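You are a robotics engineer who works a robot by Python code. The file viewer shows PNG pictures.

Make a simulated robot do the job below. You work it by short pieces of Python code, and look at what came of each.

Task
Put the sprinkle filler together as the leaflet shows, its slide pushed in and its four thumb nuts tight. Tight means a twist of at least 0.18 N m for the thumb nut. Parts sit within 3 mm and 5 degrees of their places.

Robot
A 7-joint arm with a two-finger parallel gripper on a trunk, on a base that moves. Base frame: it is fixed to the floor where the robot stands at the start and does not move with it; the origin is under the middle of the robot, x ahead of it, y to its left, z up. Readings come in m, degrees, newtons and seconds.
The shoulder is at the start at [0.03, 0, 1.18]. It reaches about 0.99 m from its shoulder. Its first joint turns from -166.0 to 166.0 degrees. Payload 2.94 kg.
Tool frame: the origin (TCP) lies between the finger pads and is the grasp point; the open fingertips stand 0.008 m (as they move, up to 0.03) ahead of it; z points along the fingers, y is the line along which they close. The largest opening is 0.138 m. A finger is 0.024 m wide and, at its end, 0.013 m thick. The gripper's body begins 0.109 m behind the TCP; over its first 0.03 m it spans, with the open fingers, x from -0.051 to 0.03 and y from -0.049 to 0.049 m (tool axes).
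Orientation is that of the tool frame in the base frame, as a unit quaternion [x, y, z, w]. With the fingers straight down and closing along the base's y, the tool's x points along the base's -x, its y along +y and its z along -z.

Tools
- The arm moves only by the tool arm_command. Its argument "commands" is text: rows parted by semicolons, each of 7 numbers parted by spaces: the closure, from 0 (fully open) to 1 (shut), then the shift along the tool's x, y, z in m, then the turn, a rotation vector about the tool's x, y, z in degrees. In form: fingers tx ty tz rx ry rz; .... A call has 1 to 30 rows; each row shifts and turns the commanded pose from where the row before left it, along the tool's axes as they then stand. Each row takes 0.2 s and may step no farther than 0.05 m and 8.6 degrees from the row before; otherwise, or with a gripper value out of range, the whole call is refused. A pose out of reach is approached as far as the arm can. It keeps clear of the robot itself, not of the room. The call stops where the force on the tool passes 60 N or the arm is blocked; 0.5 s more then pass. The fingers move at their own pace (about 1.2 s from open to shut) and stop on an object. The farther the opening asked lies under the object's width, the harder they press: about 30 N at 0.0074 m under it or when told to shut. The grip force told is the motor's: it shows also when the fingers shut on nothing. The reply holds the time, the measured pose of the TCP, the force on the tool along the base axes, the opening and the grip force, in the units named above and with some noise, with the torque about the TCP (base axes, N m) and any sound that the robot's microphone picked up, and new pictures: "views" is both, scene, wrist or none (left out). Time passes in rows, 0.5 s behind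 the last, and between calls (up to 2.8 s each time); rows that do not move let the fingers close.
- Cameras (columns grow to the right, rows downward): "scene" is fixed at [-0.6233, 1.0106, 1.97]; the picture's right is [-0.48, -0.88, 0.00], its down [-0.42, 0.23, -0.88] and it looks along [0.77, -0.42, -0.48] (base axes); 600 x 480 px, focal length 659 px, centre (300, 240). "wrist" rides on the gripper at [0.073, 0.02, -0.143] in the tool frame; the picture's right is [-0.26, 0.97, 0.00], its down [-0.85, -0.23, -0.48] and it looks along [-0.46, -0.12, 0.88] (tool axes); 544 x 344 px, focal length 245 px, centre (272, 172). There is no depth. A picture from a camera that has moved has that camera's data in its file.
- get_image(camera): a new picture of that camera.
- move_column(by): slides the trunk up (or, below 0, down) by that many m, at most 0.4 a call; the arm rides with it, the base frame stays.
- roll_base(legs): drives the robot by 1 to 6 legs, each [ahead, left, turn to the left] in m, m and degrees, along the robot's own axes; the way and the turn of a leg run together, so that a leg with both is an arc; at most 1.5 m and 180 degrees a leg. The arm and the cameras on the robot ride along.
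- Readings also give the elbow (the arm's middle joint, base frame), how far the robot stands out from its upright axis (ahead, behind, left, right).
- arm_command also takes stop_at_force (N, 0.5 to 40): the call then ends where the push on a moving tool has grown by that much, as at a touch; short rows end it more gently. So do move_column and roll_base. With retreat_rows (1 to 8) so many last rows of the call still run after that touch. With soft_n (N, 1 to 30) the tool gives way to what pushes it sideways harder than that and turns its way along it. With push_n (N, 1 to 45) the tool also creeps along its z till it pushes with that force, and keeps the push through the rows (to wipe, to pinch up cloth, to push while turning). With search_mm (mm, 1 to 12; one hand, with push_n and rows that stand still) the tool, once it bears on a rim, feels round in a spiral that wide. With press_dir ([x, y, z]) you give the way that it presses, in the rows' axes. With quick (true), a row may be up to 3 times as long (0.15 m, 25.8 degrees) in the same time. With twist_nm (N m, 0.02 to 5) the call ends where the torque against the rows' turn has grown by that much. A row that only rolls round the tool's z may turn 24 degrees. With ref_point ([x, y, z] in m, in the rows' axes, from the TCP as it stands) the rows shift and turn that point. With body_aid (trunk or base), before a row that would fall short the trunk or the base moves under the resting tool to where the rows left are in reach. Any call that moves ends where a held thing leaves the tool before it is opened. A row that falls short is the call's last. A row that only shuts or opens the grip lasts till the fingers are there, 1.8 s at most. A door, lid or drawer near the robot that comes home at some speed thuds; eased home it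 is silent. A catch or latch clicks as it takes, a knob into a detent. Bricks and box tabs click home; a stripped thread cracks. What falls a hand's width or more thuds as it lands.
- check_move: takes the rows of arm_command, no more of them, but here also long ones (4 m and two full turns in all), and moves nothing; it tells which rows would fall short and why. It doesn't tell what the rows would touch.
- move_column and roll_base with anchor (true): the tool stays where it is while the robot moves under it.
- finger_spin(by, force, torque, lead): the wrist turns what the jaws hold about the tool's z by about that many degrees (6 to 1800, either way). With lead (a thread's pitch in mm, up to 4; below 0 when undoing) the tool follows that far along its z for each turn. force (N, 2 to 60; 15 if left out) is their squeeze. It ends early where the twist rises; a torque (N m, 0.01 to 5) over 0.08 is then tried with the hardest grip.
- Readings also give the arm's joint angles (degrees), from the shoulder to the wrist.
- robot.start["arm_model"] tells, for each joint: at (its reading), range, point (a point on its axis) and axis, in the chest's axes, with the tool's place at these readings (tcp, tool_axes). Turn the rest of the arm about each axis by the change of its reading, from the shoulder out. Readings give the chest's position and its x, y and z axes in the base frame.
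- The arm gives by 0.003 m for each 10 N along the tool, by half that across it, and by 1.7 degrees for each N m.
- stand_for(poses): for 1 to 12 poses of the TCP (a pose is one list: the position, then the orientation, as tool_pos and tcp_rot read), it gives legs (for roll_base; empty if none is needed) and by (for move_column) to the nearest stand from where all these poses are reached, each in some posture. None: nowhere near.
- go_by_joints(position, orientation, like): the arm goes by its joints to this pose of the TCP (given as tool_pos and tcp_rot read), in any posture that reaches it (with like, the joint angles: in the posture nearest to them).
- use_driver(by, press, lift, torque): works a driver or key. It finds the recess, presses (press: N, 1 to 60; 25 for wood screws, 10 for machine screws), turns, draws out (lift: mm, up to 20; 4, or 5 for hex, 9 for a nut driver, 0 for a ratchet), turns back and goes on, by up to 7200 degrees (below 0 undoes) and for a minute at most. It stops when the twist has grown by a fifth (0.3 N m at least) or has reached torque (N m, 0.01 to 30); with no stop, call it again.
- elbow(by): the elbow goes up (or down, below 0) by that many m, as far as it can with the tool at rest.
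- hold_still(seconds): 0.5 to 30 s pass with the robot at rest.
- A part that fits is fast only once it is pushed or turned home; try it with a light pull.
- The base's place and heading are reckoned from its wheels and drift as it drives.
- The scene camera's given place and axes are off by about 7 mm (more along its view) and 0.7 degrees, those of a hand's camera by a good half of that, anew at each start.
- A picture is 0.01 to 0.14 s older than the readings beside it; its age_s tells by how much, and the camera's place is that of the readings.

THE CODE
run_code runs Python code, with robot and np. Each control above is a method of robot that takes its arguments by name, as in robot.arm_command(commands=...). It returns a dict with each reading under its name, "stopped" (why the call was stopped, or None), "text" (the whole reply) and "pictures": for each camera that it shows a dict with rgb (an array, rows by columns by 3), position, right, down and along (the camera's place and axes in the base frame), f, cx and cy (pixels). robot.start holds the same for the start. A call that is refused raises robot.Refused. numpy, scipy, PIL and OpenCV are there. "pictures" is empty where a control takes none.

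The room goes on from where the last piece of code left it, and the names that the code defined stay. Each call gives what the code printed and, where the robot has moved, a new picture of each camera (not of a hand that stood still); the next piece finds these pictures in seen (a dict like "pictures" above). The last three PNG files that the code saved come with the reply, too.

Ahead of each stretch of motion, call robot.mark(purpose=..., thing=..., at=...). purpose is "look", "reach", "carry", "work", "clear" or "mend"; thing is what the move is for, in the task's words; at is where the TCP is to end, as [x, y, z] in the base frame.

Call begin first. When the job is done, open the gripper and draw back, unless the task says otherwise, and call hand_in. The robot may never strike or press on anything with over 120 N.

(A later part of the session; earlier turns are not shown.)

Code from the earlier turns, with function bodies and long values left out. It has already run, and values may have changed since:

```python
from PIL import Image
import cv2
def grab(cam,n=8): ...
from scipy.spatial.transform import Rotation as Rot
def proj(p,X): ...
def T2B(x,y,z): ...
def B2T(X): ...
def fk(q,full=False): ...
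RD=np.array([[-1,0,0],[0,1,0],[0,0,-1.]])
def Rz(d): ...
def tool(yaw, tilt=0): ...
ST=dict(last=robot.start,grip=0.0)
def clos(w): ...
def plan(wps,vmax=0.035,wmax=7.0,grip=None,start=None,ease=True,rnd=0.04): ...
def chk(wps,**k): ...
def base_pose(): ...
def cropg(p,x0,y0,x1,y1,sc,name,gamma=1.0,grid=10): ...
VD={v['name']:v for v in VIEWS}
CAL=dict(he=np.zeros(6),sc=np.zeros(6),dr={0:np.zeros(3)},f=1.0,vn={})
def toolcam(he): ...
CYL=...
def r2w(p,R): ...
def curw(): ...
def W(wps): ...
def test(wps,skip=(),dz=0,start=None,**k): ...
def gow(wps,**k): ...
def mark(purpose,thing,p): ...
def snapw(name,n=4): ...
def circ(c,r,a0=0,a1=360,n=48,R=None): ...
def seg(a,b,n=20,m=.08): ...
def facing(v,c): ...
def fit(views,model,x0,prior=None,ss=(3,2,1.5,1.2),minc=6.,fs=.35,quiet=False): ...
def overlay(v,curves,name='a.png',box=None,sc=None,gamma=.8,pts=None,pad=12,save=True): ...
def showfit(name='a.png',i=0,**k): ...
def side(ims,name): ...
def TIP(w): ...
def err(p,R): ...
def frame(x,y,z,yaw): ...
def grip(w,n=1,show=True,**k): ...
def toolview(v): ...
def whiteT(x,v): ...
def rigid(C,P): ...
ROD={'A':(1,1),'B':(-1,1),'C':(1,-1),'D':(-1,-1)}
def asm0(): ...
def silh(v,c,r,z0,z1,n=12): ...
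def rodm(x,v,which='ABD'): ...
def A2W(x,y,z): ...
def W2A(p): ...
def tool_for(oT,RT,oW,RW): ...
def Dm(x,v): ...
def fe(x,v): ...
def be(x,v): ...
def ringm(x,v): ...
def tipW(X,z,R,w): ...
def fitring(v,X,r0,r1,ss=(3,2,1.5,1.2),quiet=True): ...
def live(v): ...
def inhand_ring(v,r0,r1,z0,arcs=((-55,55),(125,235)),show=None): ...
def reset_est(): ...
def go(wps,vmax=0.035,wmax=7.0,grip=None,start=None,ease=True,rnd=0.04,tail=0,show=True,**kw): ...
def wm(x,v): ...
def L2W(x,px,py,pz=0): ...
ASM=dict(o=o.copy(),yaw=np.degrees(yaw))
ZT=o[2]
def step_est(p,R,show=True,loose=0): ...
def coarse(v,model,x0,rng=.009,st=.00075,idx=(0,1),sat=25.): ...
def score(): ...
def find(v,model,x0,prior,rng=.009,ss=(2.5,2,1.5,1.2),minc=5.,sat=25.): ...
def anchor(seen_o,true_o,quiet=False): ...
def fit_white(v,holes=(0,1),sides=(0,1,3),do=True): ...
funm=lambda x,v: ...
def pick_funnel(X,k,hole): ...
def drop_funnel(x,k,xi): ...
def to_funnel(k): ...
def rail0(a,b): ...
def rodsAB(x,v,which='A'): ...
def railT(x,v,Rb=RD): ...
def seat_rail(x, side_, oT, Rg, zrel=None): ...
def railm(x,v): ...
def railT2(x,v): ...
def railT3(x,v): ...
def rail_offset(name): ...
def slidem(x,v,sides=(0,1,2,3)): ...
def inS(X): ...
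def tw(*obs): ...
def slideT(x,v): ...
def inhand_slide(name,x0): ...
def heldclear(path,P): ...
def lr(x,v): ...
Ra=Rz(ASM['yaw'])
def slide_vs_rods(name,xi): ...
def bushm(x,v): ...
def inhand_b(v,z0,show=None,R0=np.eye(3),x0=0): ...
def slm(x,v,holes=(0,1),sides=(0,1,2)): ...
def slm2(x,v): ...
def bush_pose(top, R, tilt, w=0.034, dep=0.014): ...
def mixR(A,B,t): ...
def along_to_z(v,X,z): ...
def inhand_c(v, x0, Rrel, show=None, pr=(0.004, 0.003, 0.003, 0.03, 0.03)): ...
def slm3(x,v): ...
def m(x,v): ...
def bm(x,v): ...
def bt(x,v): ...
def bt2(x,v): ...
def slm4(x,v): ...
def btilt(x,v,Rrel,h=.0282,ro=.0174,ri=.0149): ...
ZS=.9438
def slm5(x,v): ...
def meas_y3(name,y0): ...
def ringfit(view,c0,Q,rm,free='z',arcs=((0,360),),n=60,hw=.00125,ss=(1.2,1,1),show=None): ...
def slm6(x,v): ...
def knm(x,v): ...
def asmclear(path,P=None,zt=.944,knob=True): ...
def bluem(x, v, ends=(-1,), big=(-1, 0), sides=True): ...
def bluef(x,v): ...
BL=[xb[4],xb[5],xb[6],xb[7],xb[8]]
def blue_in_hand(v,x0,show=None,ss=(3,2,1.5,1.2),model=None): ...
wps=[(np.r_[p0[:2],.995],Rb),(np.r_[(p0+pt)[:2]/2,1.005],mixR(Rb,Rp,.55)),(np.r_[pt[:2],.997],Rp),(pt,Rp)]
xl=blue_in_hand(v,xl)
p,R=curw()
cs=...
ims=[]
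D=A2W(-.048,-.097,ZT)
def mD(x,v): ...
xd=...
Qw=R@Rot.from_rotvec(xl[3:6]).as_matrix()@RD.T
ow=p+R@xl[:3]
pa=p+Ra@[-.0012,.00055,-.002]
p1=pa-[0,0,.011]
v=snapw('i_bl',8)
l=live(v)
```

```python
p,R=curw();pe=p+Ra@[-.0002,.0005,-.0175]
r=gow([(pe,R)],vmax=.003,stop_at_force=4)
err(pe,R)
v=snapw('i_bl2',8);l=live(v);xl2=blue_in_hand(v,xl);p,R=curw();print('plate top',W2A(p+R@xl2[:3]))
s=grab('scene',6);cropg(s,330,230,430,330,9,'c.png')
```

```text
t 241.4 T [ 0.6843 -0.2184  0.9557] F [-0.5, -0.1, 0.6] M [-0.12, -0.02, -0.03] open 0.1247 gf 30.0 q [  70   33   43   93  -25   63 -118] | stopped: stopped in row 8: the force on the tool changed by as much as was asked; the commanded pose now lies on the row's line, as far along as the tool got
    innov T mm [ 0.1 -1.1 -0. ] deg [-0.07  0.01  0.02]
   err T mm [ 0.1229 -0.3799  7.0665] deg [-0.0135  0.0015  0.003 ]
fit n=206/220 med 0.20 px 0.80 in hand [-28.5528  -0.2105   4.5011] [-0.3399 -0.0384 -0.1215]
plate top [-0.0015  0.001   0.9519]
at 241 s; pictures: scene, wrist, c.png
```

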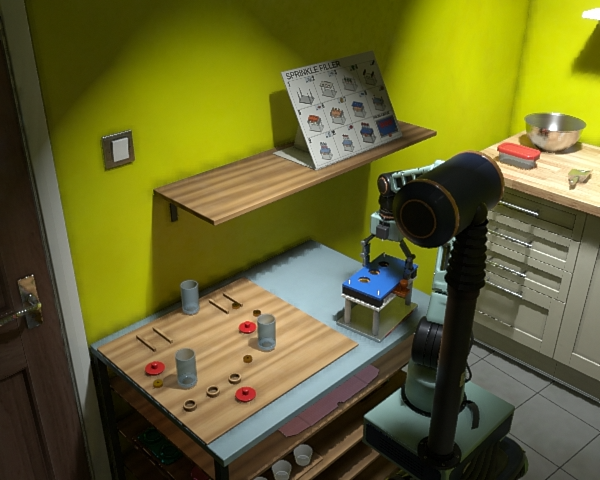

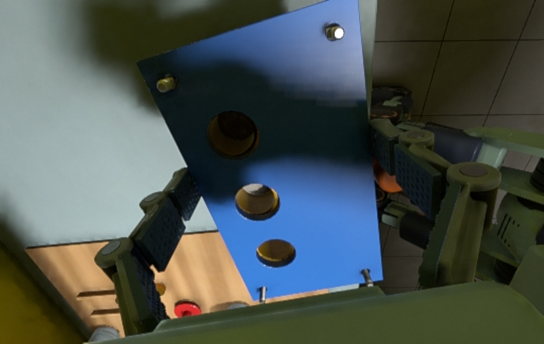

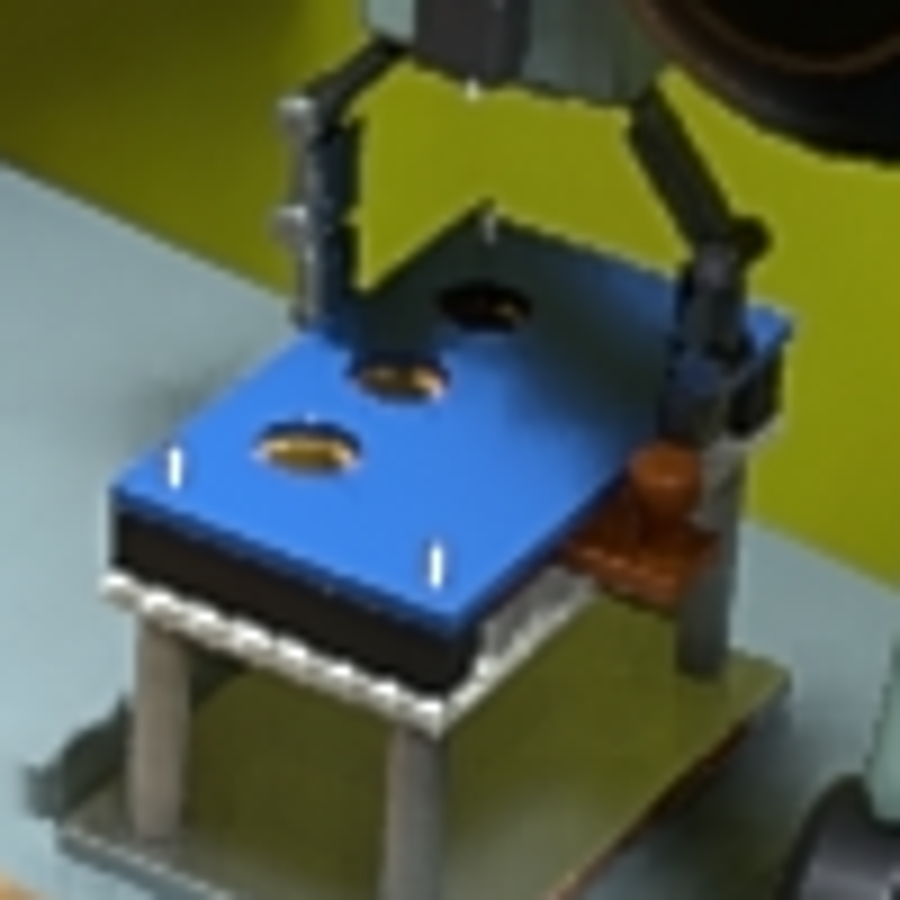

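```python
mark('clear','blue plate',p+[0,0,.03])
grip(.134)
v=snapw('d_bl',8);l=live(v);xl3=blue_in_hand(v,xl2);p,R=curw()
ow=p+R@xl3[:3];print('plate top',W2A(ow))
am=robot.start['arm_model'];print({k:(am[k] if k not in('joints',) else None) for k in am} if isinstance(am,dict) else am)
if isinstance(am,dict) and 'joints' in am: print([j['range'] for j in am['joints']])
side([np.array(Image.fromarray(v['rgb'][260:305,245:290]).resize((540,540),Image.BICUBIC)),np.array(Image.fromarray(v['rgb'][250:295,345:390]).resize((540,540),Image.BICUBIC))],'b.png')
cropg(VD['d_y3'],310,15,360,75,12,'c.png')
```

```text
t 242.0 T [ 0.6839 -0.2164  0.9553] F [-0.09, -0.2, 0.08] M [0.0, -0.04, 0.01] open 0.1336 gf 0.1 q [  70   33   43   94  -25   63 -118] | stopped: None
fit n=213/220 med 0.20 px 0.84 in hand [-27.4891   0.2023   4.4694] [-0.3772 -0.0557 -0.1042]
plate top [-0.0019 -0.      0.9519]
{'at': [16.98, 6.46, 16.46, 108.63, -2.02, 65.19, 0.23], 'range': [[-164.0, 164.0], [-84.0, 118.0], [-147.0, 147.0], [2.0, 147.0], [-164.0, 164.0], [-115.0, 115.0], [-172.0, 172.0]], 'point': [[0.03, 0.0, -0.14], [0.03, 0.0, 0.0], [0.0416, -0.0035, 0.1073], [0.1027, -0.0121, 0.354], [0.2188, -0.0128, 0.338], [0.4348, -0.012, 0.2382], [0.4348, -0.012, 0.1682]], 'axis': [[0.0, 0.0, -1.0], [0.2921, 0.9564, 0.0], [0.1076, -0.0329, 0.9937], [0.0109, 0.9994, 0.0319], [0.9077, 0.0035, -0.4197], [-0.0039, 1.0, -0.0002], [0.0, -0.0002, -1.0]], 'slides': [False, False, False, False, False, False, False], 'tcp': [0.4348, -0.012, -0.0338], 'tool_axes': [[-1.0, 0.0, 0.0], [0.0, 1.0, -0.0002], [0.0, -0.0002, -1.0]]}
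at 242 s; pictures: scene, wrist, b.png, c.png
```

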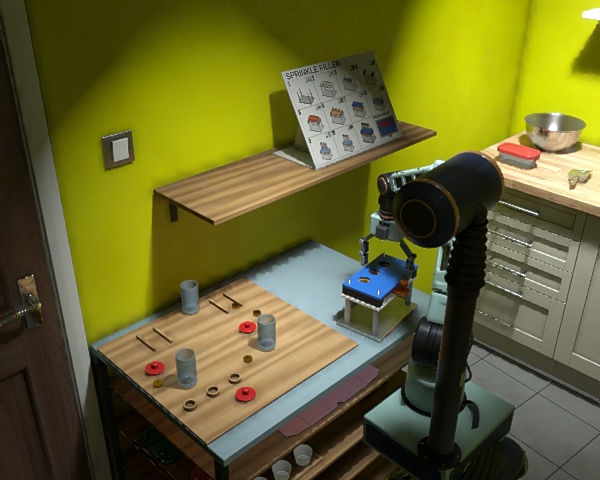

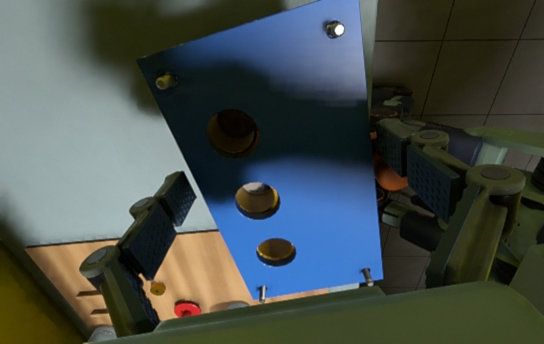

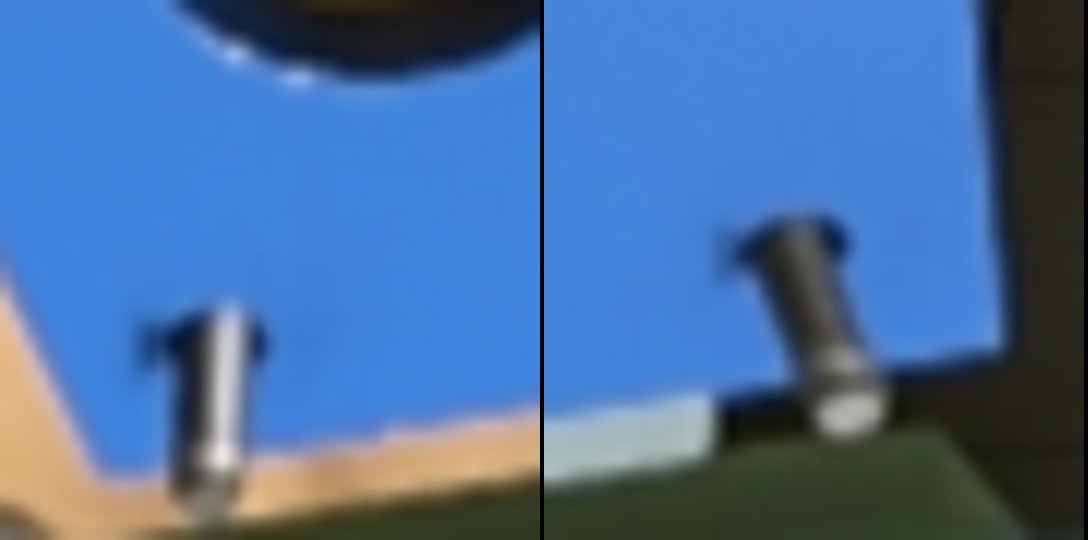

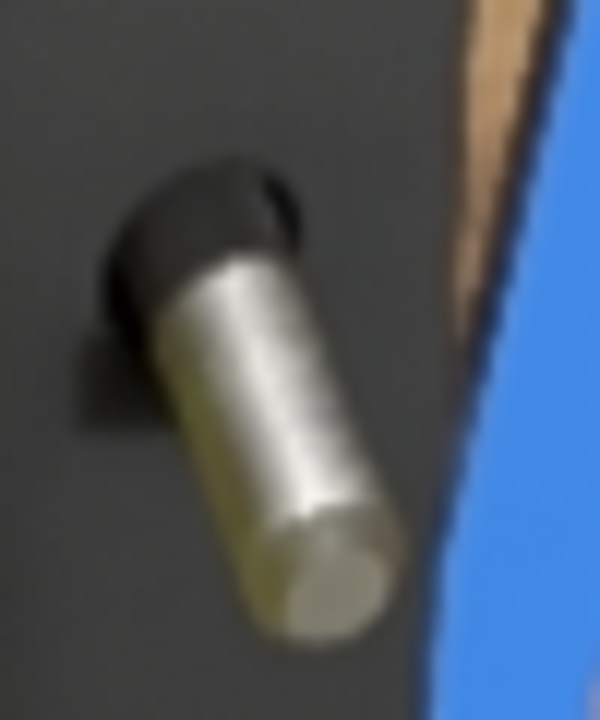

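```python
Qw=R@Rot.from_rotvec(xl3[3:6]).as_matrix()@RD.T
def rodm(x,v):
    out=[]
    for e in(-1,1):
        for s_ in(-1,1):
            c=ow+Qw@[e*.097+x[0]-x[3]*s_*.048,s_*.048+x[1]+x[3]*e*.097,x[2]];out.append(circ(c,.0022,n=12))
            if e>0: out+=silh(v,c,.003,c[2]-x[2]+.001,c[2]-.003,8)
    return out
z=fit([l],rodm,[0,0,.0125,0],prior=[.001,.001,.003,.005],ss=(2,1.5,1.2,1));print(z*1e3,score())
side([overlay(l,[c],save=False,sc=12,pad=10) for c in rodm(z,l) if len(c[0])==12],'a.png')
RN=tool(105.8,0)
N4=T2B(.780,.237,.8225)
ph=tipW(N4,.8225+.008,RN,.042)
p0,R0=curw()
wps=[(p0+[0,0,.05],R0,clos(.134)),(T2B(.72,-.02,1.02),mixR(R0,RN,.5),clos(.06)),(np.r_[ph[:2],.97],RN,clos(.042)),(ph,RN,clos(.042))]
test(wps);chk(W(wps));asmclear(plan(wps,start=(p0,R0))[0][2:],zt=.952)
```

```text
fit n=69/80 med 0.24 px [ 0.7067 -0.2624 13.5784 -0.6466] 0.7
21 rows; min shelf 0.053 wall 0.315  ikerr 0.0000  q4min 90 q6 48..66
near: [((0.0113, 20), 'n4'), ((0.0187, 20), 'board')]
21 rows: every row is in reach
{'asm': (0.0393, 4), 'knob': (0.0439, 0)}
at 242 s; pictures: scene, wrist, a.png
```

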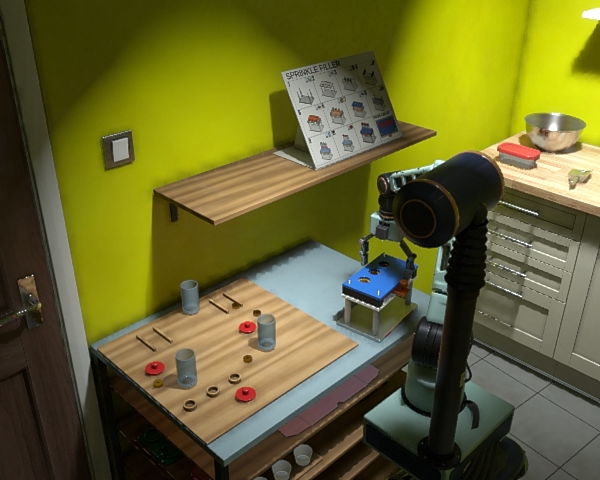

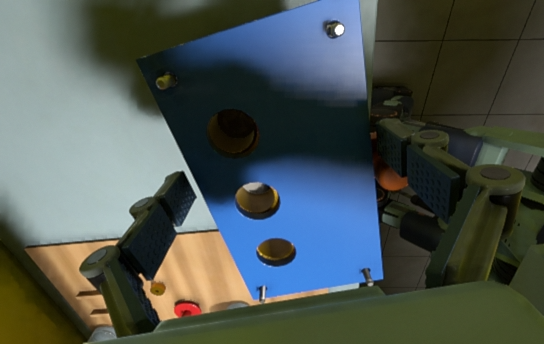

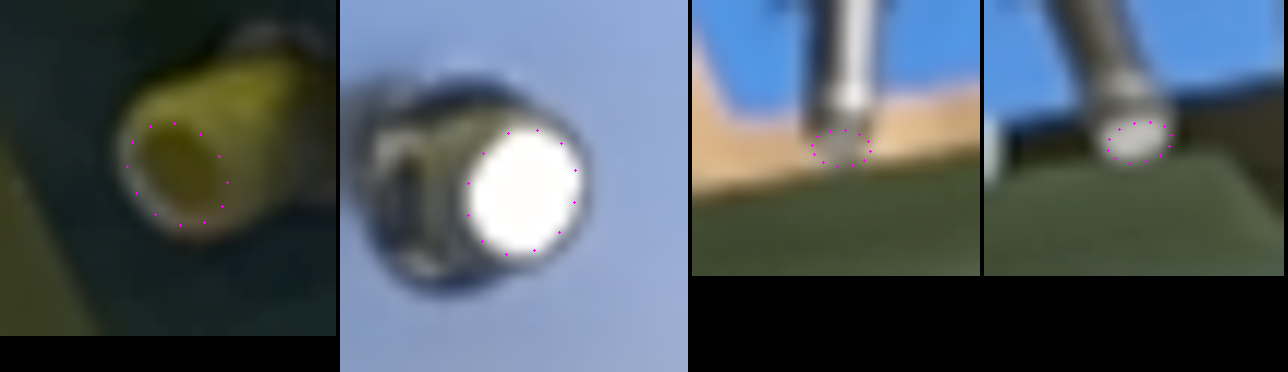

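```python
ZP=.951
mark('reach','thumb nut',ph-[0,0,.016])
r=gow(wps)
v=snapw('n4h',8);l=live(v)
def nutm(x,v,h=.0105):
    # x: centre of the top, turn, corner radius, hole radius
    c=np.array(x[:3]);f=facing(v,c);out=[]
    C=[c+x[4]*np.array([np.cos(x[3]+k*np.pi/6),np.sin(x[3]+k*np.pi/6),0]) for k in range(13)]
    out+=[seg(C[k],C[k+1],3,m=.2) for k in range(12)]
    return out+[circ(c,x[5],n=12)]
best=[]
for a in np.radians([0,7.5,15,22.5]):
    x,sc=find(l,nutm,[*N4,a,.0128,.003],[.005,.005,.001,.2,.0005,.001],ss=(2,1.5,1.2),minc=3);best.append((sc,x))
sc,x=max(best,key=lambda t:t[0]);print(sc,B2T(x[:3]),np.degrees(x[3]),x[4:])
overlay(l,nutm(x,l),'b.png',pad=16,gamma=.6)
```

```text
t 246.7 T [0.7805 0.2398 0.8585] F [0.1, 0.3, -0.7] M [-0.03, 0.02, 0.02] open 0.0414 gf 0.1 q [ 14  43  40  97 -33  53 -51] | stopped: None
    innov T mm [-1.9  1.  -0.5] deg [-0.02  0.11  0.38]
0.8541666666666666 [0.7797 0.2369 0.8225] 8.12264226608097 [0.0129 0.0033]
at 247 s; pictures: scene, wrist, b.png
```

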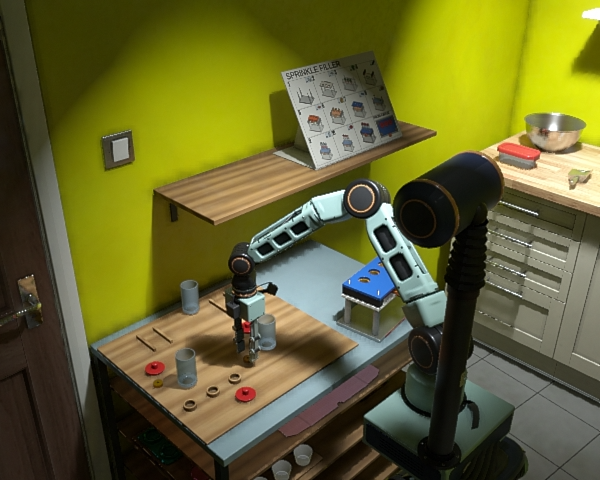

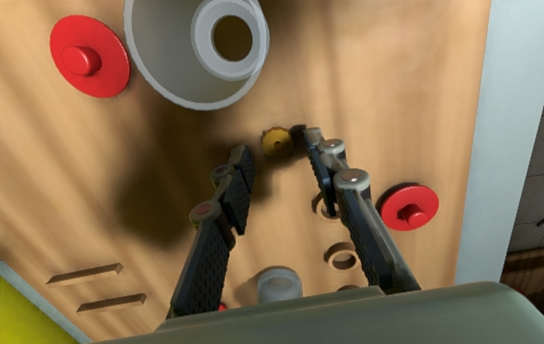

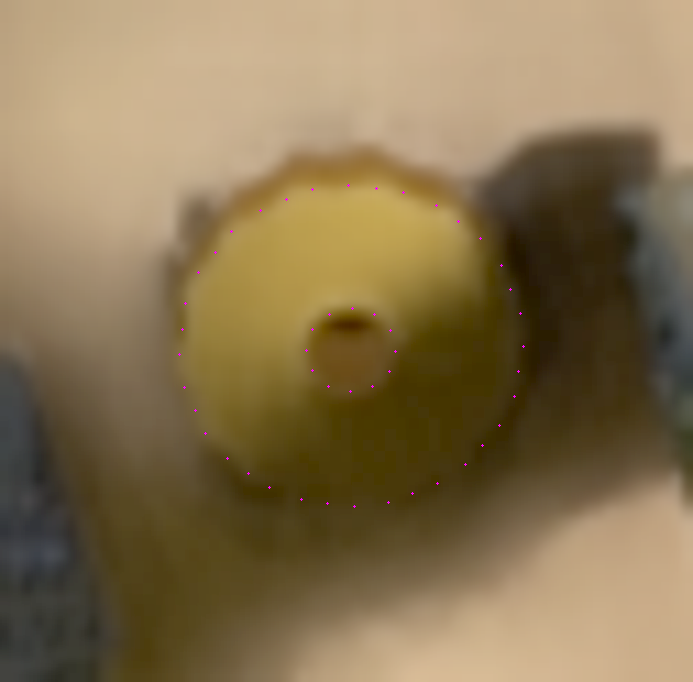

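```python
N4=x[:3].copy();xn=x.copy()
ims=[]
for nm in ('bl2','sl7'):
    v_=VD[nm];tv=toolview(v_);w=v_['open'];t=TIP(w)
    for s_ in(-1,1):
        cs=[seg([sx*.012,s_*w/2,t],[sx*.012,s_*w/2,t-.034],12,m=0) for sx in(-1,1)]+[seg([-.012,s_*w/2,t-d_],[.012,s_*w/2,t-d_],8,m=0) for d_ in(0,.034)]
        ims.append(overlay(tv,cs,save=False,sc=10,pad=10,gamma=.5))
side(ims[:2],'a.png');side(ims[2:],'b.png');print(CAL['he'])
```

```text
[ 0.0007 -0.0033 -0.004  -0.001  -0.0056 -0.001 ]
at 247 s; pictures: a.png, b.png
```

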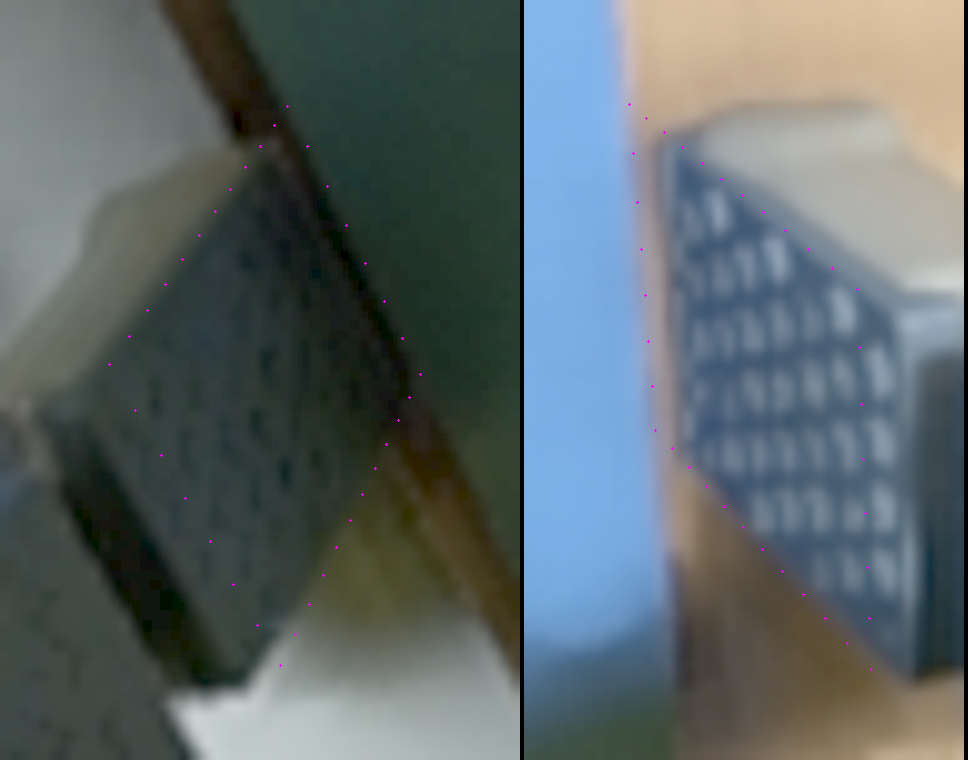

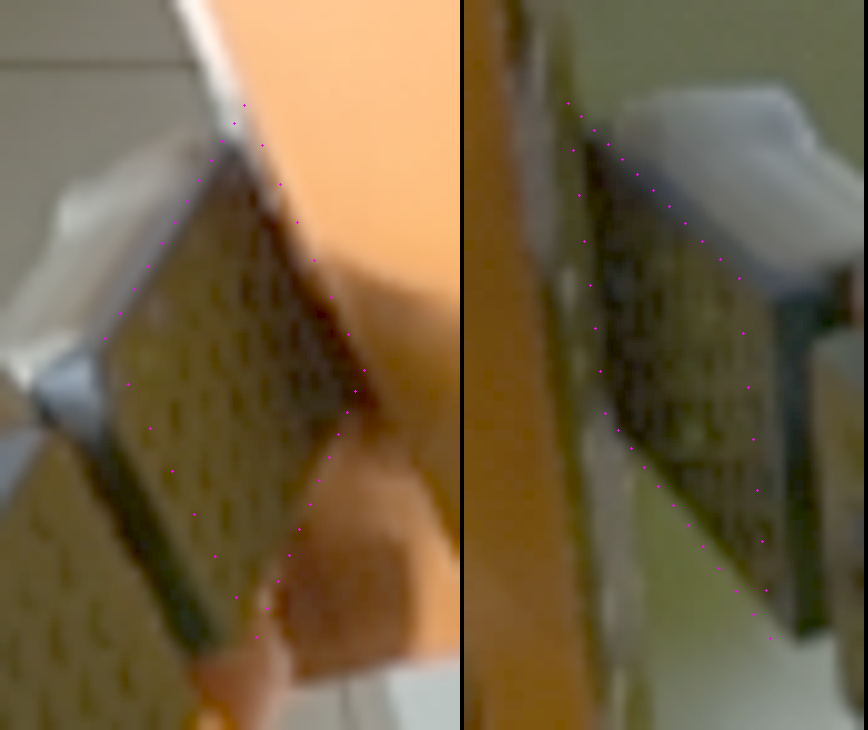

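```python
def unwarp(v_,s_,dy=0):
    tv=toolview(v_);w=v_['open'];t=TIP(w)
    xs=np.arange(.016,-.016,-.0001);zs=t+np.arange(.004,-.046,-.0001)
    Z,X=np.meshgrid(zs,xs);P=np.stack([X,0*X+s_*(w/2+dy),Z],-1);uv=(proj(tv,P)-.5).astype(np.float32)
    im=cv2.remap(tv['rgb'],uv[...,0],uv[...,1],cv2.INTER_CUBIC);im=(255*(im/255.)**.55).astype(np.uint8)
    for xx in (-.012,0,.012): im[int(round((.016-xx)/.0001)),::8]=(255,0,255)
    for zz in (0,-.005,-.04): im[::8,int(round((.004-zz)/.0001))]=(0,255,255)
    return im
rows=[np.hstack([unwarp(VD[nm],-1),unwarp(VD[nm],1)]) for nm in ('bl2','g_bl','sl7')]
Image.fromarray(np.vstack(rows)).save('a.png')
```

```text
at 247 s; pictures: a.png
```

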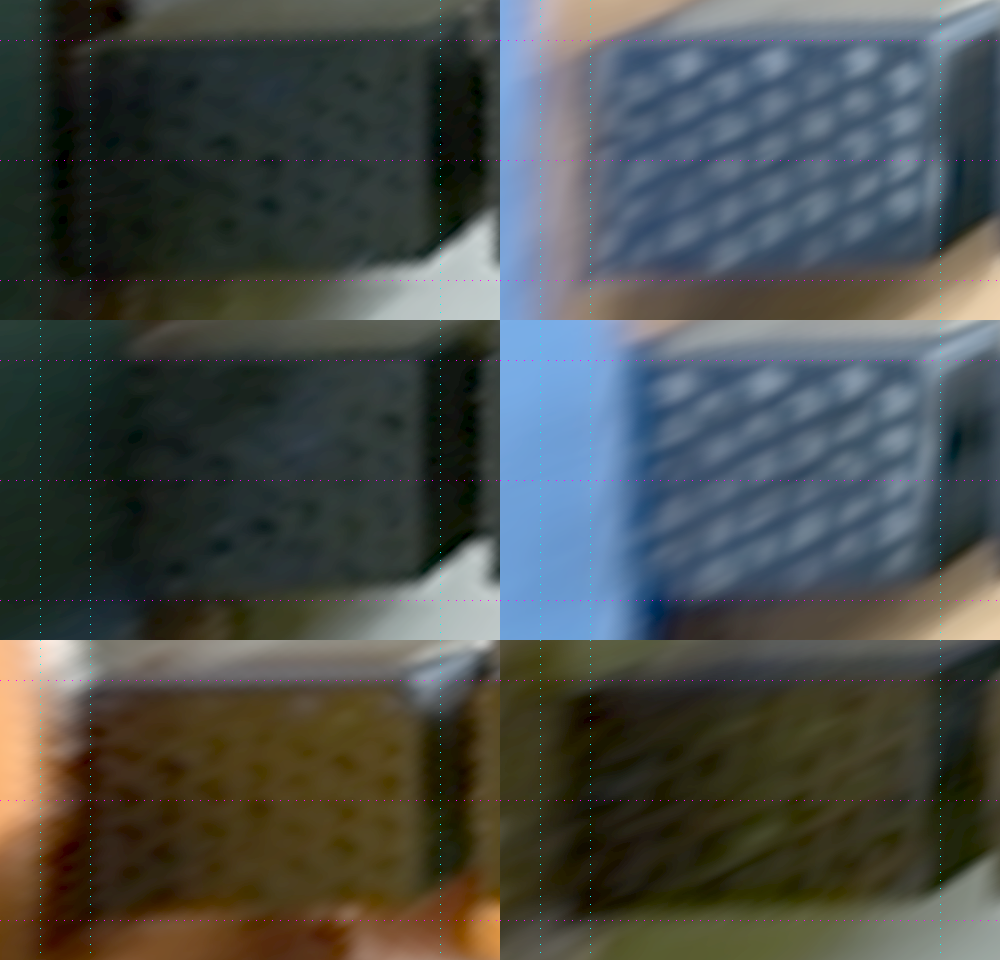

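```python
AX=np.array([.0004,-.0001])
def nut_fit(v,x0,show=None,prz=.001,ss=(2,1.5,1.2),rng=.004):
    l=live(v);best=[]
    for a in np.radians([0,7.5,15,22.5]):
        x,sc=find(l,nutm,[*x0,a,.0129,.0033],[.005,.005,prz,.2,.0002,.0005],ss=ss,minc=3,rng=rng);best.append((sc,x))
    sc,x=max(best,key=lambda t:t[0]);p,R=r2w(v['tp'],v['tR'])
    print('nut %.2f'%sc,B2T(x[:3]),'in tool',R.T@(x[:3]-p)*1e3,x[4:]*1e3)
    if show: overlay(l,nutm(x,l),show,pad=16,gamma=.6)
    return x
p,R=curw()
pg=np.r_[N4[:2],.8412]-R@np.r_[AX,0]
mark('reach','thumb nut',pg)
r=gow([(pg+[0,0,.010],RN,clos(.037)),(pg,RN,clos(.036))],vmax=.005,stop_at_force=4,rnd=.003)
v=snapw('n4d',8);x=nut_fit(v,N4,'b.png')
```

```text
t 248.4 T [0.7804 0.2397 0.8401] F [-1.1, 0.3, -0.6] M [0.01, 0.01, -0.02] open 0.0364 gf 0.0 q [ 13  44  39  97 -34  51 -50] | stopped: None
    innov T mm [-1.7  0.  -0.7] deg [-0.05  0.17  0.28]
nut 0.75 [0.78   0.2379 0.8227] in tool [-0.6031 -0.3972 18.4648] [12.9955  3.4582]
at 248 s; pictures: scene, wrist, b.png
```

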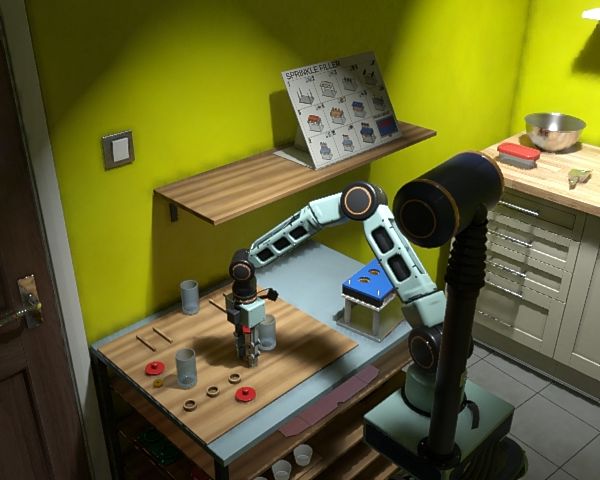

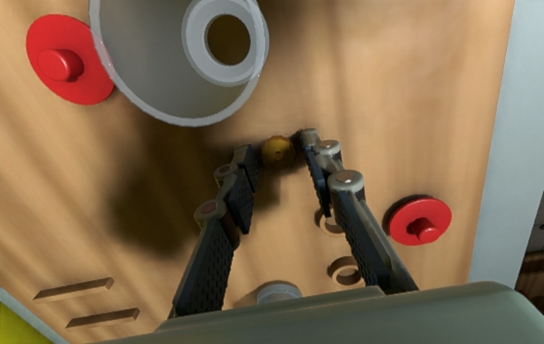

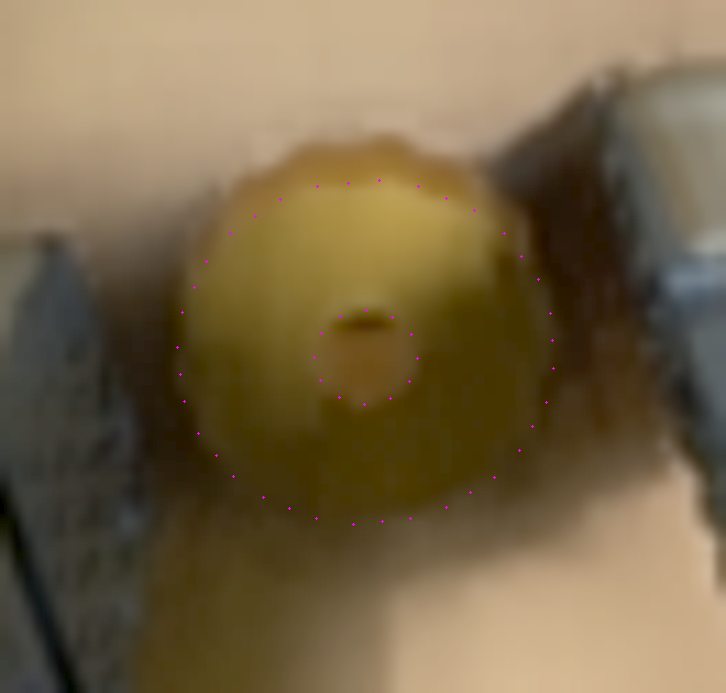

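```python
ims=[]
def nut3(x,v):
    c=np.array(x[:3]);f=facing(v,c)
    return [circ(c,x[3],n=36),circ(c-[0,0,x[4]],x[3],f-60,f+60,16),circ(c,x[5],n=12)]
for nm,N in (('y2h',T2B(.926,.075,.8225)),('y2h',T2B(1.0,.0935,.8225)),('y3h',T2B(1.0,.0935,.8225)),('h_y2b',T2B(.926,.075,.8225))):
    ll=live(VD[nm]);z,sc=find(ll,nut3,[*N,.0128,.009,.0032],[.005,.005,.0015,.002,.004,.001],ss=(3,2,1.5,1.2),minc=3);print(nm,'%.2f'%sc,B2T(z[:3]),z[3:]*1e3)
    ims.append(overlay(ll,nut3(z,ll),save=False,sc=8,pad=8,gamma=.6))
side(ims,'a.png')
```

```text
y2h 0.81 [0.9232 0.0744 0.8225] [12.2184 11.1174  3.1785]
y2h 0.77 [0.9975 0.0939 0.8224] [12.3637 11.3919  3.013 ]
y3h 0.55 [0.9973 0.0952 0.8225] [12.3     9.4562  3.3012]
h_y2b 0.91 [0.9248 0.0755 0.8224] [12.0799  8.9007  2.7565]
at 248 s; pictures: a.png
```

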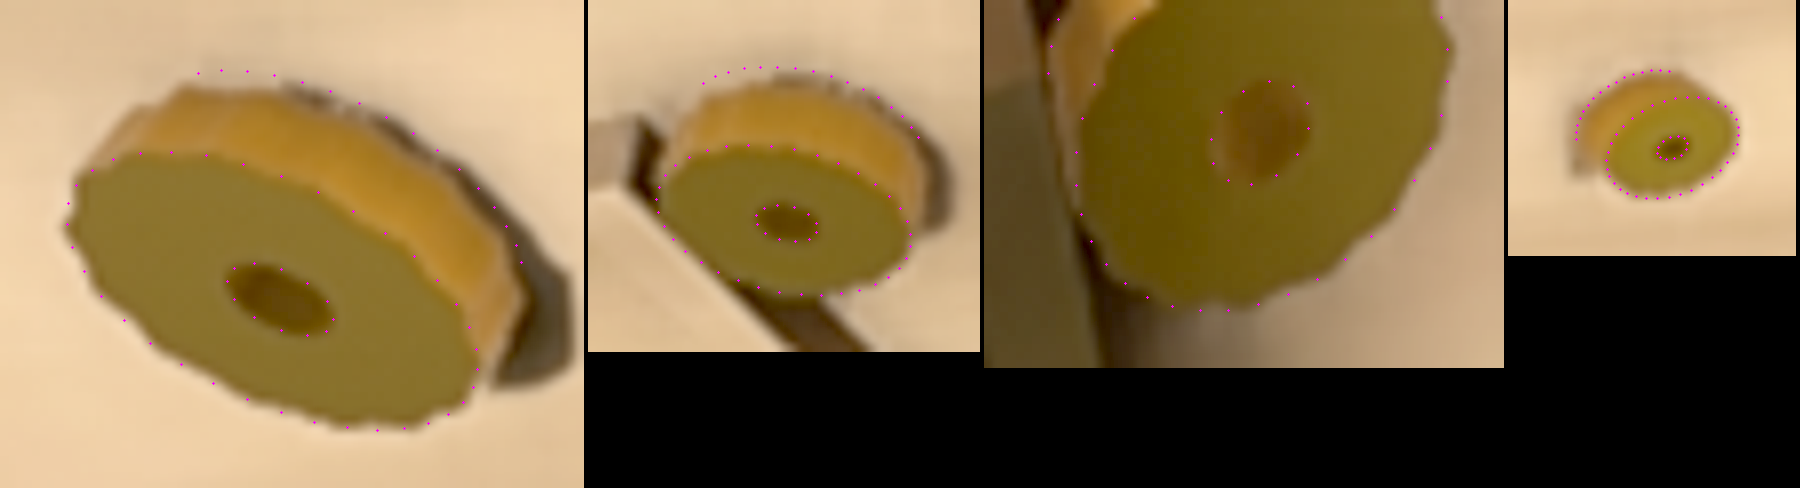

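```python
p,R=curw()
pg=p+R@[-.0011,-.0003,.0005]
r=gow([(pg,RN,clos(.036))],vmax=.003,ease=False,tail=1)
r=grip(.0185)
v=snapw('g_n4',8)
def nut_hand(v,x0=(0,0,.018),show=None,prz=.003,rc=.0127):
    tv=toolview(v);best=[]
    def m(x,v):
        c=np.array(x[:3]);C=[c+x[4]*np.array([np.cos(x[3]+k*np.pi/6),np.sin(x[3]+k*np.pi/6),0]) for k in range(13)]
        ok=[k for k in range(12) if abs(np.sin(x0a+(k+.5)*np.pi/6))<.9]
        return [seg(C[k],C[k+1],3,m=.2) for k in ok]+[circ(c,x[5],n=12)]
    for x0a in np.radians([0,7.5,15,22.5]):
        x=fit([tv],m,[*x0,x0a,rc,.0033],prior=[.003,.002,prz,.2,1e-5,.0005],ss=(2.5,2,1.5,1.2),minc=3,quiet=True);best.append((score(),x,m(x,tv)))
    sc,x,cs=max(best,key=lambda t:t[0]);print('nut in hand %.2f'%sc,x[:3]*1e3,'turn',round(np.degrees(x[3]),1),'hole',round(x[5]*1e3,2))
    if show: overlay(tv,cs,show,pad=16,gamma=.6)
    return x
xh=nut_hand(v,show='b.png');xh=nut_hand(v,prz=1e-5)
```

```text
t 249.2 T [0.7821 0.2408 0.8402] F [-1.0, -0.4, -0.6] M [0.02, 0.02, -0.04] open 0.0364 gf 0.0 q [ 13  44  39  97 -34  51 -50] | stopped: None
    innov T mm [-0.9  0.4 -0.6] deg [-0.02  0.07  0.35]
t 250.0 T [0.7821 0.2407 0.8402] F [-0.08, -0.21, -0.1] M [-0.02, 0.02, 0.0] open 0.0251 gf 23.0 q [ 13  44  39  97 -34  51 -50] | stopped: None
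nut in hand 0.89 [ 1.3741 -0.0695 15.9467] turn -0.3 hole 3.48
nut in hand 0.86 [ 0.4629 -0.3045 17.9998] turn 2.0 hole 3.52
at 250 s; pictures: scene, wrist, b.png
```

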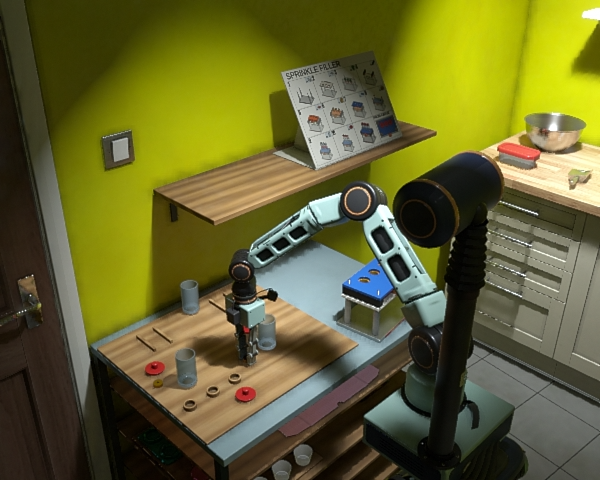

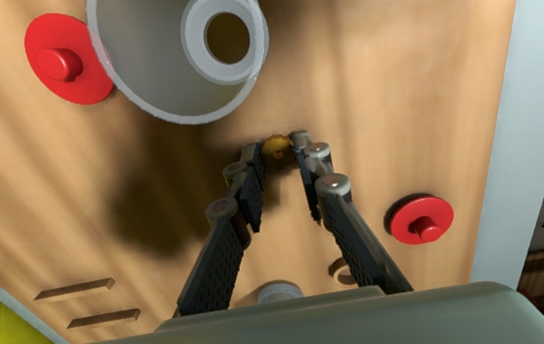

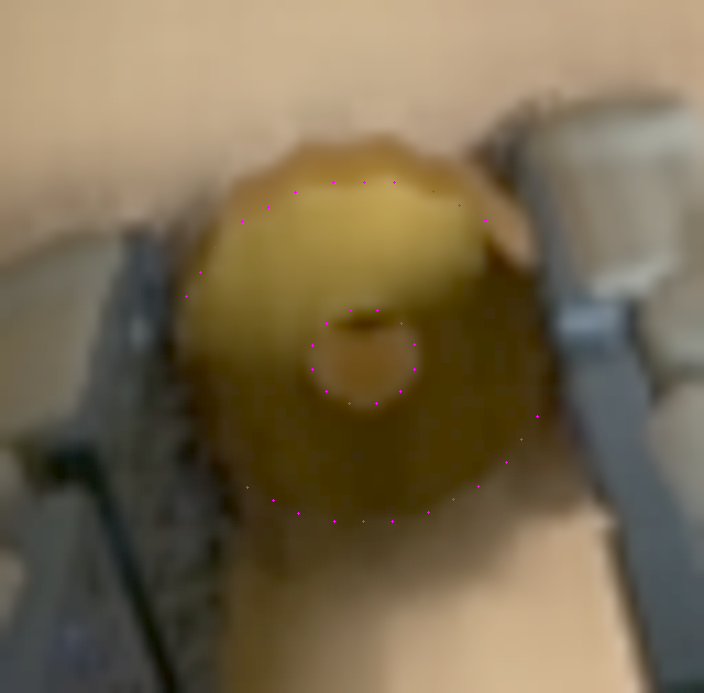

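```python
CYL.pop('n4',None);ZT2=.9648
RS=tool(140,0)
nT=np.array([.0009,-.0002,.017]);HN=.0107
def rodW(k,z=ZT2): return A2W(ROD[k][0]*.048-.0005,ROD[k][1]*.097+.0007,z)
pt=rodW('B',ZT2+.004+HN)-RS@nT
p0,R0=curw()
wps=[(p0+[0,0,.11],RN),(T2B(.70,.06,1.01),mixR(RN,RS,.5)),(np.r_[pt[:2],1.02],RS),(pt,RS)]
test(wps,rnd=.03);chk(W(wps),rnd=.03)
mark('carry','thumb nut',pt-[0,0,.006])
r=gow(wps,rnd=.03)
v=snapw('h_n4',8);l=live(v);xh=nut_hand(v,show='b.png')
def plate_feats(x,v,tool_pose=None,rods='ABCD'):
    # blue plate in the assembly's axes; only what the picture shows clear of the fingers
    o,R=frame(*x[:4]);P=lambda a,b:o+R@[a,b,0];a=BL[1]/2;b=BL[0]/2
    L=[seg(P(s*a,-b),P(s*a,b),70,m=.02) for s in(-1,1)]+[seg(P(-a,s*b),P(a,s*b),40,m=.03) for s in(-1,1)]+[circ(P(BL[4],k*.055),BL[3],n=30) for k in(-1,0,1)]
    return L
def visible(v,L,mask):
    out=[]
    for P,T in L:
        uv=proj(v,P);ok=(uv[:,0]>4)&(uv[:,0]<540)&(uv[:,1]>4)&(uv[:,1]<340)&(((P-v['position'])@v['along'])>.03)
        ij=np.clip(uv,0,[543,343]).astype(int);out.append(ok&~mask[ij[:,1],ij[:,0]])
    return out
def finger_mask(w,extra=None):
    tv=toolcam(CAL['he']);m=np.zeros((344,544),np.uint8);t=TIP(w)
    for s in(-1,1):
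        for P in ([(x,s*y,z) for x in(-.013,.013) for y in(w/2,w/2+.015) for z in(t,t-.04)]+[(x,s*(w/2+.022),t-.04) for x in(-.013,.016)],[(x,s*y,z) for x in(-.014,.017) for y in(w/2-.002,w/2+.024) for z in(t-.04,t-.085)]+[(x,s*y,-.109) for x in(-.014,.017) for y in(.008,.045)]):
            cv2.fillConvexPoly(m,cv2.convexHull(proj(tv,np.array(P)).astype(np.int32)),1)
    cv2.fillConvexPoly(m,np.array([[60,344],[160,314],[380,282],[500,276],[544,300],[544,344]],np.int32),1)
    if extra is not None: cv2.fillConvexPoly(m,cv2.convexHull(proj(tv,extra).astype(np.int32)),1)
    return cv2.dilate(m,np.ones((5,5),np.uint8))>0
def fit_plate(v,extra=None,show=None,x0=None,hide=(),rng=.004,prz=.003):
    l=live(v);x0=np.array([*A2W(-.0008,0,ZP),np.radians(ASM['yaw']+.15)]) if x0 is None else x0
    m=finger_mask(v['open'],extra).astype(np.uint8)
    for Pw in hide:
        if (((Pw-l['position'])@l['along'])>.02).all(): cv2.fillConvexPoly(m,cv2.convexHull(proj(l,Pw).astype(np.int32)),1)
    ok=visible(l,plate_feats(x0,l),cv2.dilate(m,np.ones((3,3),np.uint8))>0)
    mod=lambda x,v:[(P[k],T[k]) for (P,T),k in zip(plate_feats(x,v),ok) if k.any()]
    x,sc=find(l,mod,x0,[.005,.005,prz,.01],minc=3,rng=rng);print('plate %.2f'%sc,W2A(x[:3]),'yaw',round(np.degrees(x[3])-ASM['yaw'],2))
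    if show: showfit(show,gamma=.65,pad=20)
    return x
nutP=np.vstack([circ([0,0,z_],.014,n=12)[0] for z_ in(.016,.027)])
xp=fit_plate(v,nutP,'a.png')
```

```text
17 rows; Traceback (most recent call last):
  File "code24", line 26, in clear
    q,err=ik(Rz(-h)@(p-c),Rz(-h)@R,q,sw);P,r=armpts(q,c,h);d=(boxd(P,SH)-r).min();dw=(1.150-P[:,0]-r).min();out.append((d,dw,err,q[3],q[5]))
          ~~^^^^^^^^^^^^^^^^^^^^^^^^^^^^
  File "code24", line 13, in ik
    s=least_squares(f,np.clip(qi,RNG[:,0]+.1,RNG[:,1]-.1),bounds=(RNG[:,0],RNG[:,1]));return s.x,np.linalg.norm(s.fun[:3])/100
  File "code24", line 10, in f
    pp,RR,ps=fk(q,True);s,e,w=ps[1],ps[3],ps[5];a=(w-s)/np.linalg.norm(w-s);n=np.cross([0,0,1.],a);n/=np.linalg.norm(n);up=np.cross(a,n)
             ~~^^^^^^^^
  File "code6", line 8, in fk
    Ri=Rot.from_rotvec(AX[i]*np.radians(q[i]-q0[i])).as_matrix()
       ~~~~~~~~~~~~~~~^^^^^^^^^^^^^^^^^^^^^^^^^^^^^^
ValueError: Expected `rot_vec` to have shape (3,) or (N, 3), got ()
at 250 s; pictures: none, as the robot has not moved
```

```python
AXC=np.array([.0004,-.0001])
AX=np.array(am['axis'],float);AX/=np.linalg.norm(AX,axis=1)[:,None]
r=ST['last'];pp,RR=fk(np.array(r['joint angles']))[:2];c_,h_=base_pose();print(c_+Rz(h_)@pp,r['tool_pos'])
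```

```text
[0.6868 0.4436 0.8391] [0.687, 0.4446, 0.8402]
at 250 s; pictures: none, as the robot has not moved
```

```python
p0,R0=curw()
wps=[(p0+[0,0,.11],RN),(T2B(.70,.06,1.01),mixR(RN,RS,.5)),(np.r_[pt[:2],1.02],RS),(pt,RS)]
o=test(wps,rnd=.03);c=chk(W(wps),rnd=.03)
assert o[:,0].min()>.02 and 'every row' in c['text']
mark('carry','thumb nut',pt-[0,0,.006])
r=gow(wps,rnd=.03)
v=snapw('h_n4',8);l=live(v);xh=nut_hand(v,show='b.png')
def plate_feats(x,v):
    # blue plate in the assembly's axes
    o,R=frame(*x[:4]);P=lambda a,b:o+R@[a,b,0];a=BL[1]/2;b=BL[0]/2
    return [seg(P(s*a,-b),P(s*a,b),70,m=.02) for s in(-1,1)]+[seg(P(-a,s*b),P(a,s*b),40,m=.03) for s in(-1,1)]+[circ(P(BL[4],k*.055),BL[3],n=30) for k in(-1,0,1)]
def visible(v,L,mask):
    out=[]
    for P,T in L:
        uv=proj(v,P);ok=(uv[:,0]>4)&(uv[:,0]<540)&(uv[:,1]>4)&(uv[:,1]<340)&(((P-v['position'])@v['along'])>.03)
        ij=np.clip(uv,0,[543,343]).astype(int);out.append(ok&~mask[ij[:,1],ij[:,0]])
    return out
def finger_mask(w,extra=None):
    tv=toolcam(CAL['he']);m=np.zeros((344,544),np.uint8);t=TIP(w)
    for s in(-1,1):
        for P in ([(x,s*y,z) for x in(-.013,.013) for y in(w/2,w/2+.015) for z in(t,t-.04)]+[(x,s*(w/2+.022),t-.04) for x in(-.013,.016)],[(x,s*y,z) for x in(-.014,.017) for y in(w/2-.002,w/2+.024) for z in(t-.04,t-.085)]+[(x,s*y,-.109) for x in(-.014,.017) for y in(.008,.045)]):
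            cv2.fillConvexPoly(m,cv2.convexHull(proj(tv,np.array(P)).astype(np.int32)),1)
    cv2.fillConvexPoly(m,np.array([[60,344],[160,314],[380,282],[500,276],[544,300],[544,344]],np.int32),1)
    if extra is not None: cv2.fillConvexPoly(m,cv2.convexHull(proj(tv,extra).astype(np.int32)),1)
    return cv2.dilate(m,np.ones((5,5),np.uint8))>0
def fit_plate(v,extra=None,show=None,x0=None,hide=(),rng=.004,prz=.003):
    l=live(v);x0=np.array([*A2W(-.0008,0,ZP),np.radians(ASM['yaw']+.15)]) if x0 is None else x0
    m=finger_mask(v['open'],extra).astype(np.uint8)
    for Pw in hide:
        if (((Pw-l['position'])@l['along'])>.02).all(): cv2.fillConvexPoly(m,cv2.convexHull(proj(l,Pw).astype(np.int32)),1)
    ok=visible(l,plate_feats(x0,l),cv2.dilate(m,np.ones((3,3),np.uint8))>0)
    mod=lambda x,v:[(P[k],T[k]) for (P,T),k in zip(plate_feats(x,v),ok) if k.any()]
    x,sc=find(l,mod,x0,[.005,.005,prz,.01],minc=3,rng=rng);print('plate %.2f'%sc,W2A(x[:3]),'yaw',round(np.degrees(x[3])-ASM['yaw'],2))
    if show: showfit(show,gamma=.65,pad=20)
    return x
nutP=np.vstack([circ([0,0,z_],.014,n=12)[0] for z_ in(.016,.027)])
xp=fit_plate(v,nutP,'a.png')
```

```text
17 rows; min shelf 0.055 wall 0.315  ikerr 0.0000  q4min 94 q6 47..62
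near: [((0.0071, 16), 'B'), ((0.013, 0), 'board')]
17 rows: every row is in reach
t 253.9 T [ 0.6161 -0.1014  0.9958] F [0.3, 0.6, -0.2] M [0.0, 0.03, 0.01] open 0.0251 gf 23.1 q [  81   11   54  115  -10   59 -146] | stopped: None
    innov T mm [-1.1 -0.2  0.1] deg [ 0.    0.2  -0.19]
nut in hand 0.67 [ 0.5184 -0.1451 18.2823] turn -6.4 hole 3.41
plate 0.88 [-0.0012  0.0017  0.9517] yaw 0.28
at 254 s; pictures: scene, wrist, b.png, a.png
```

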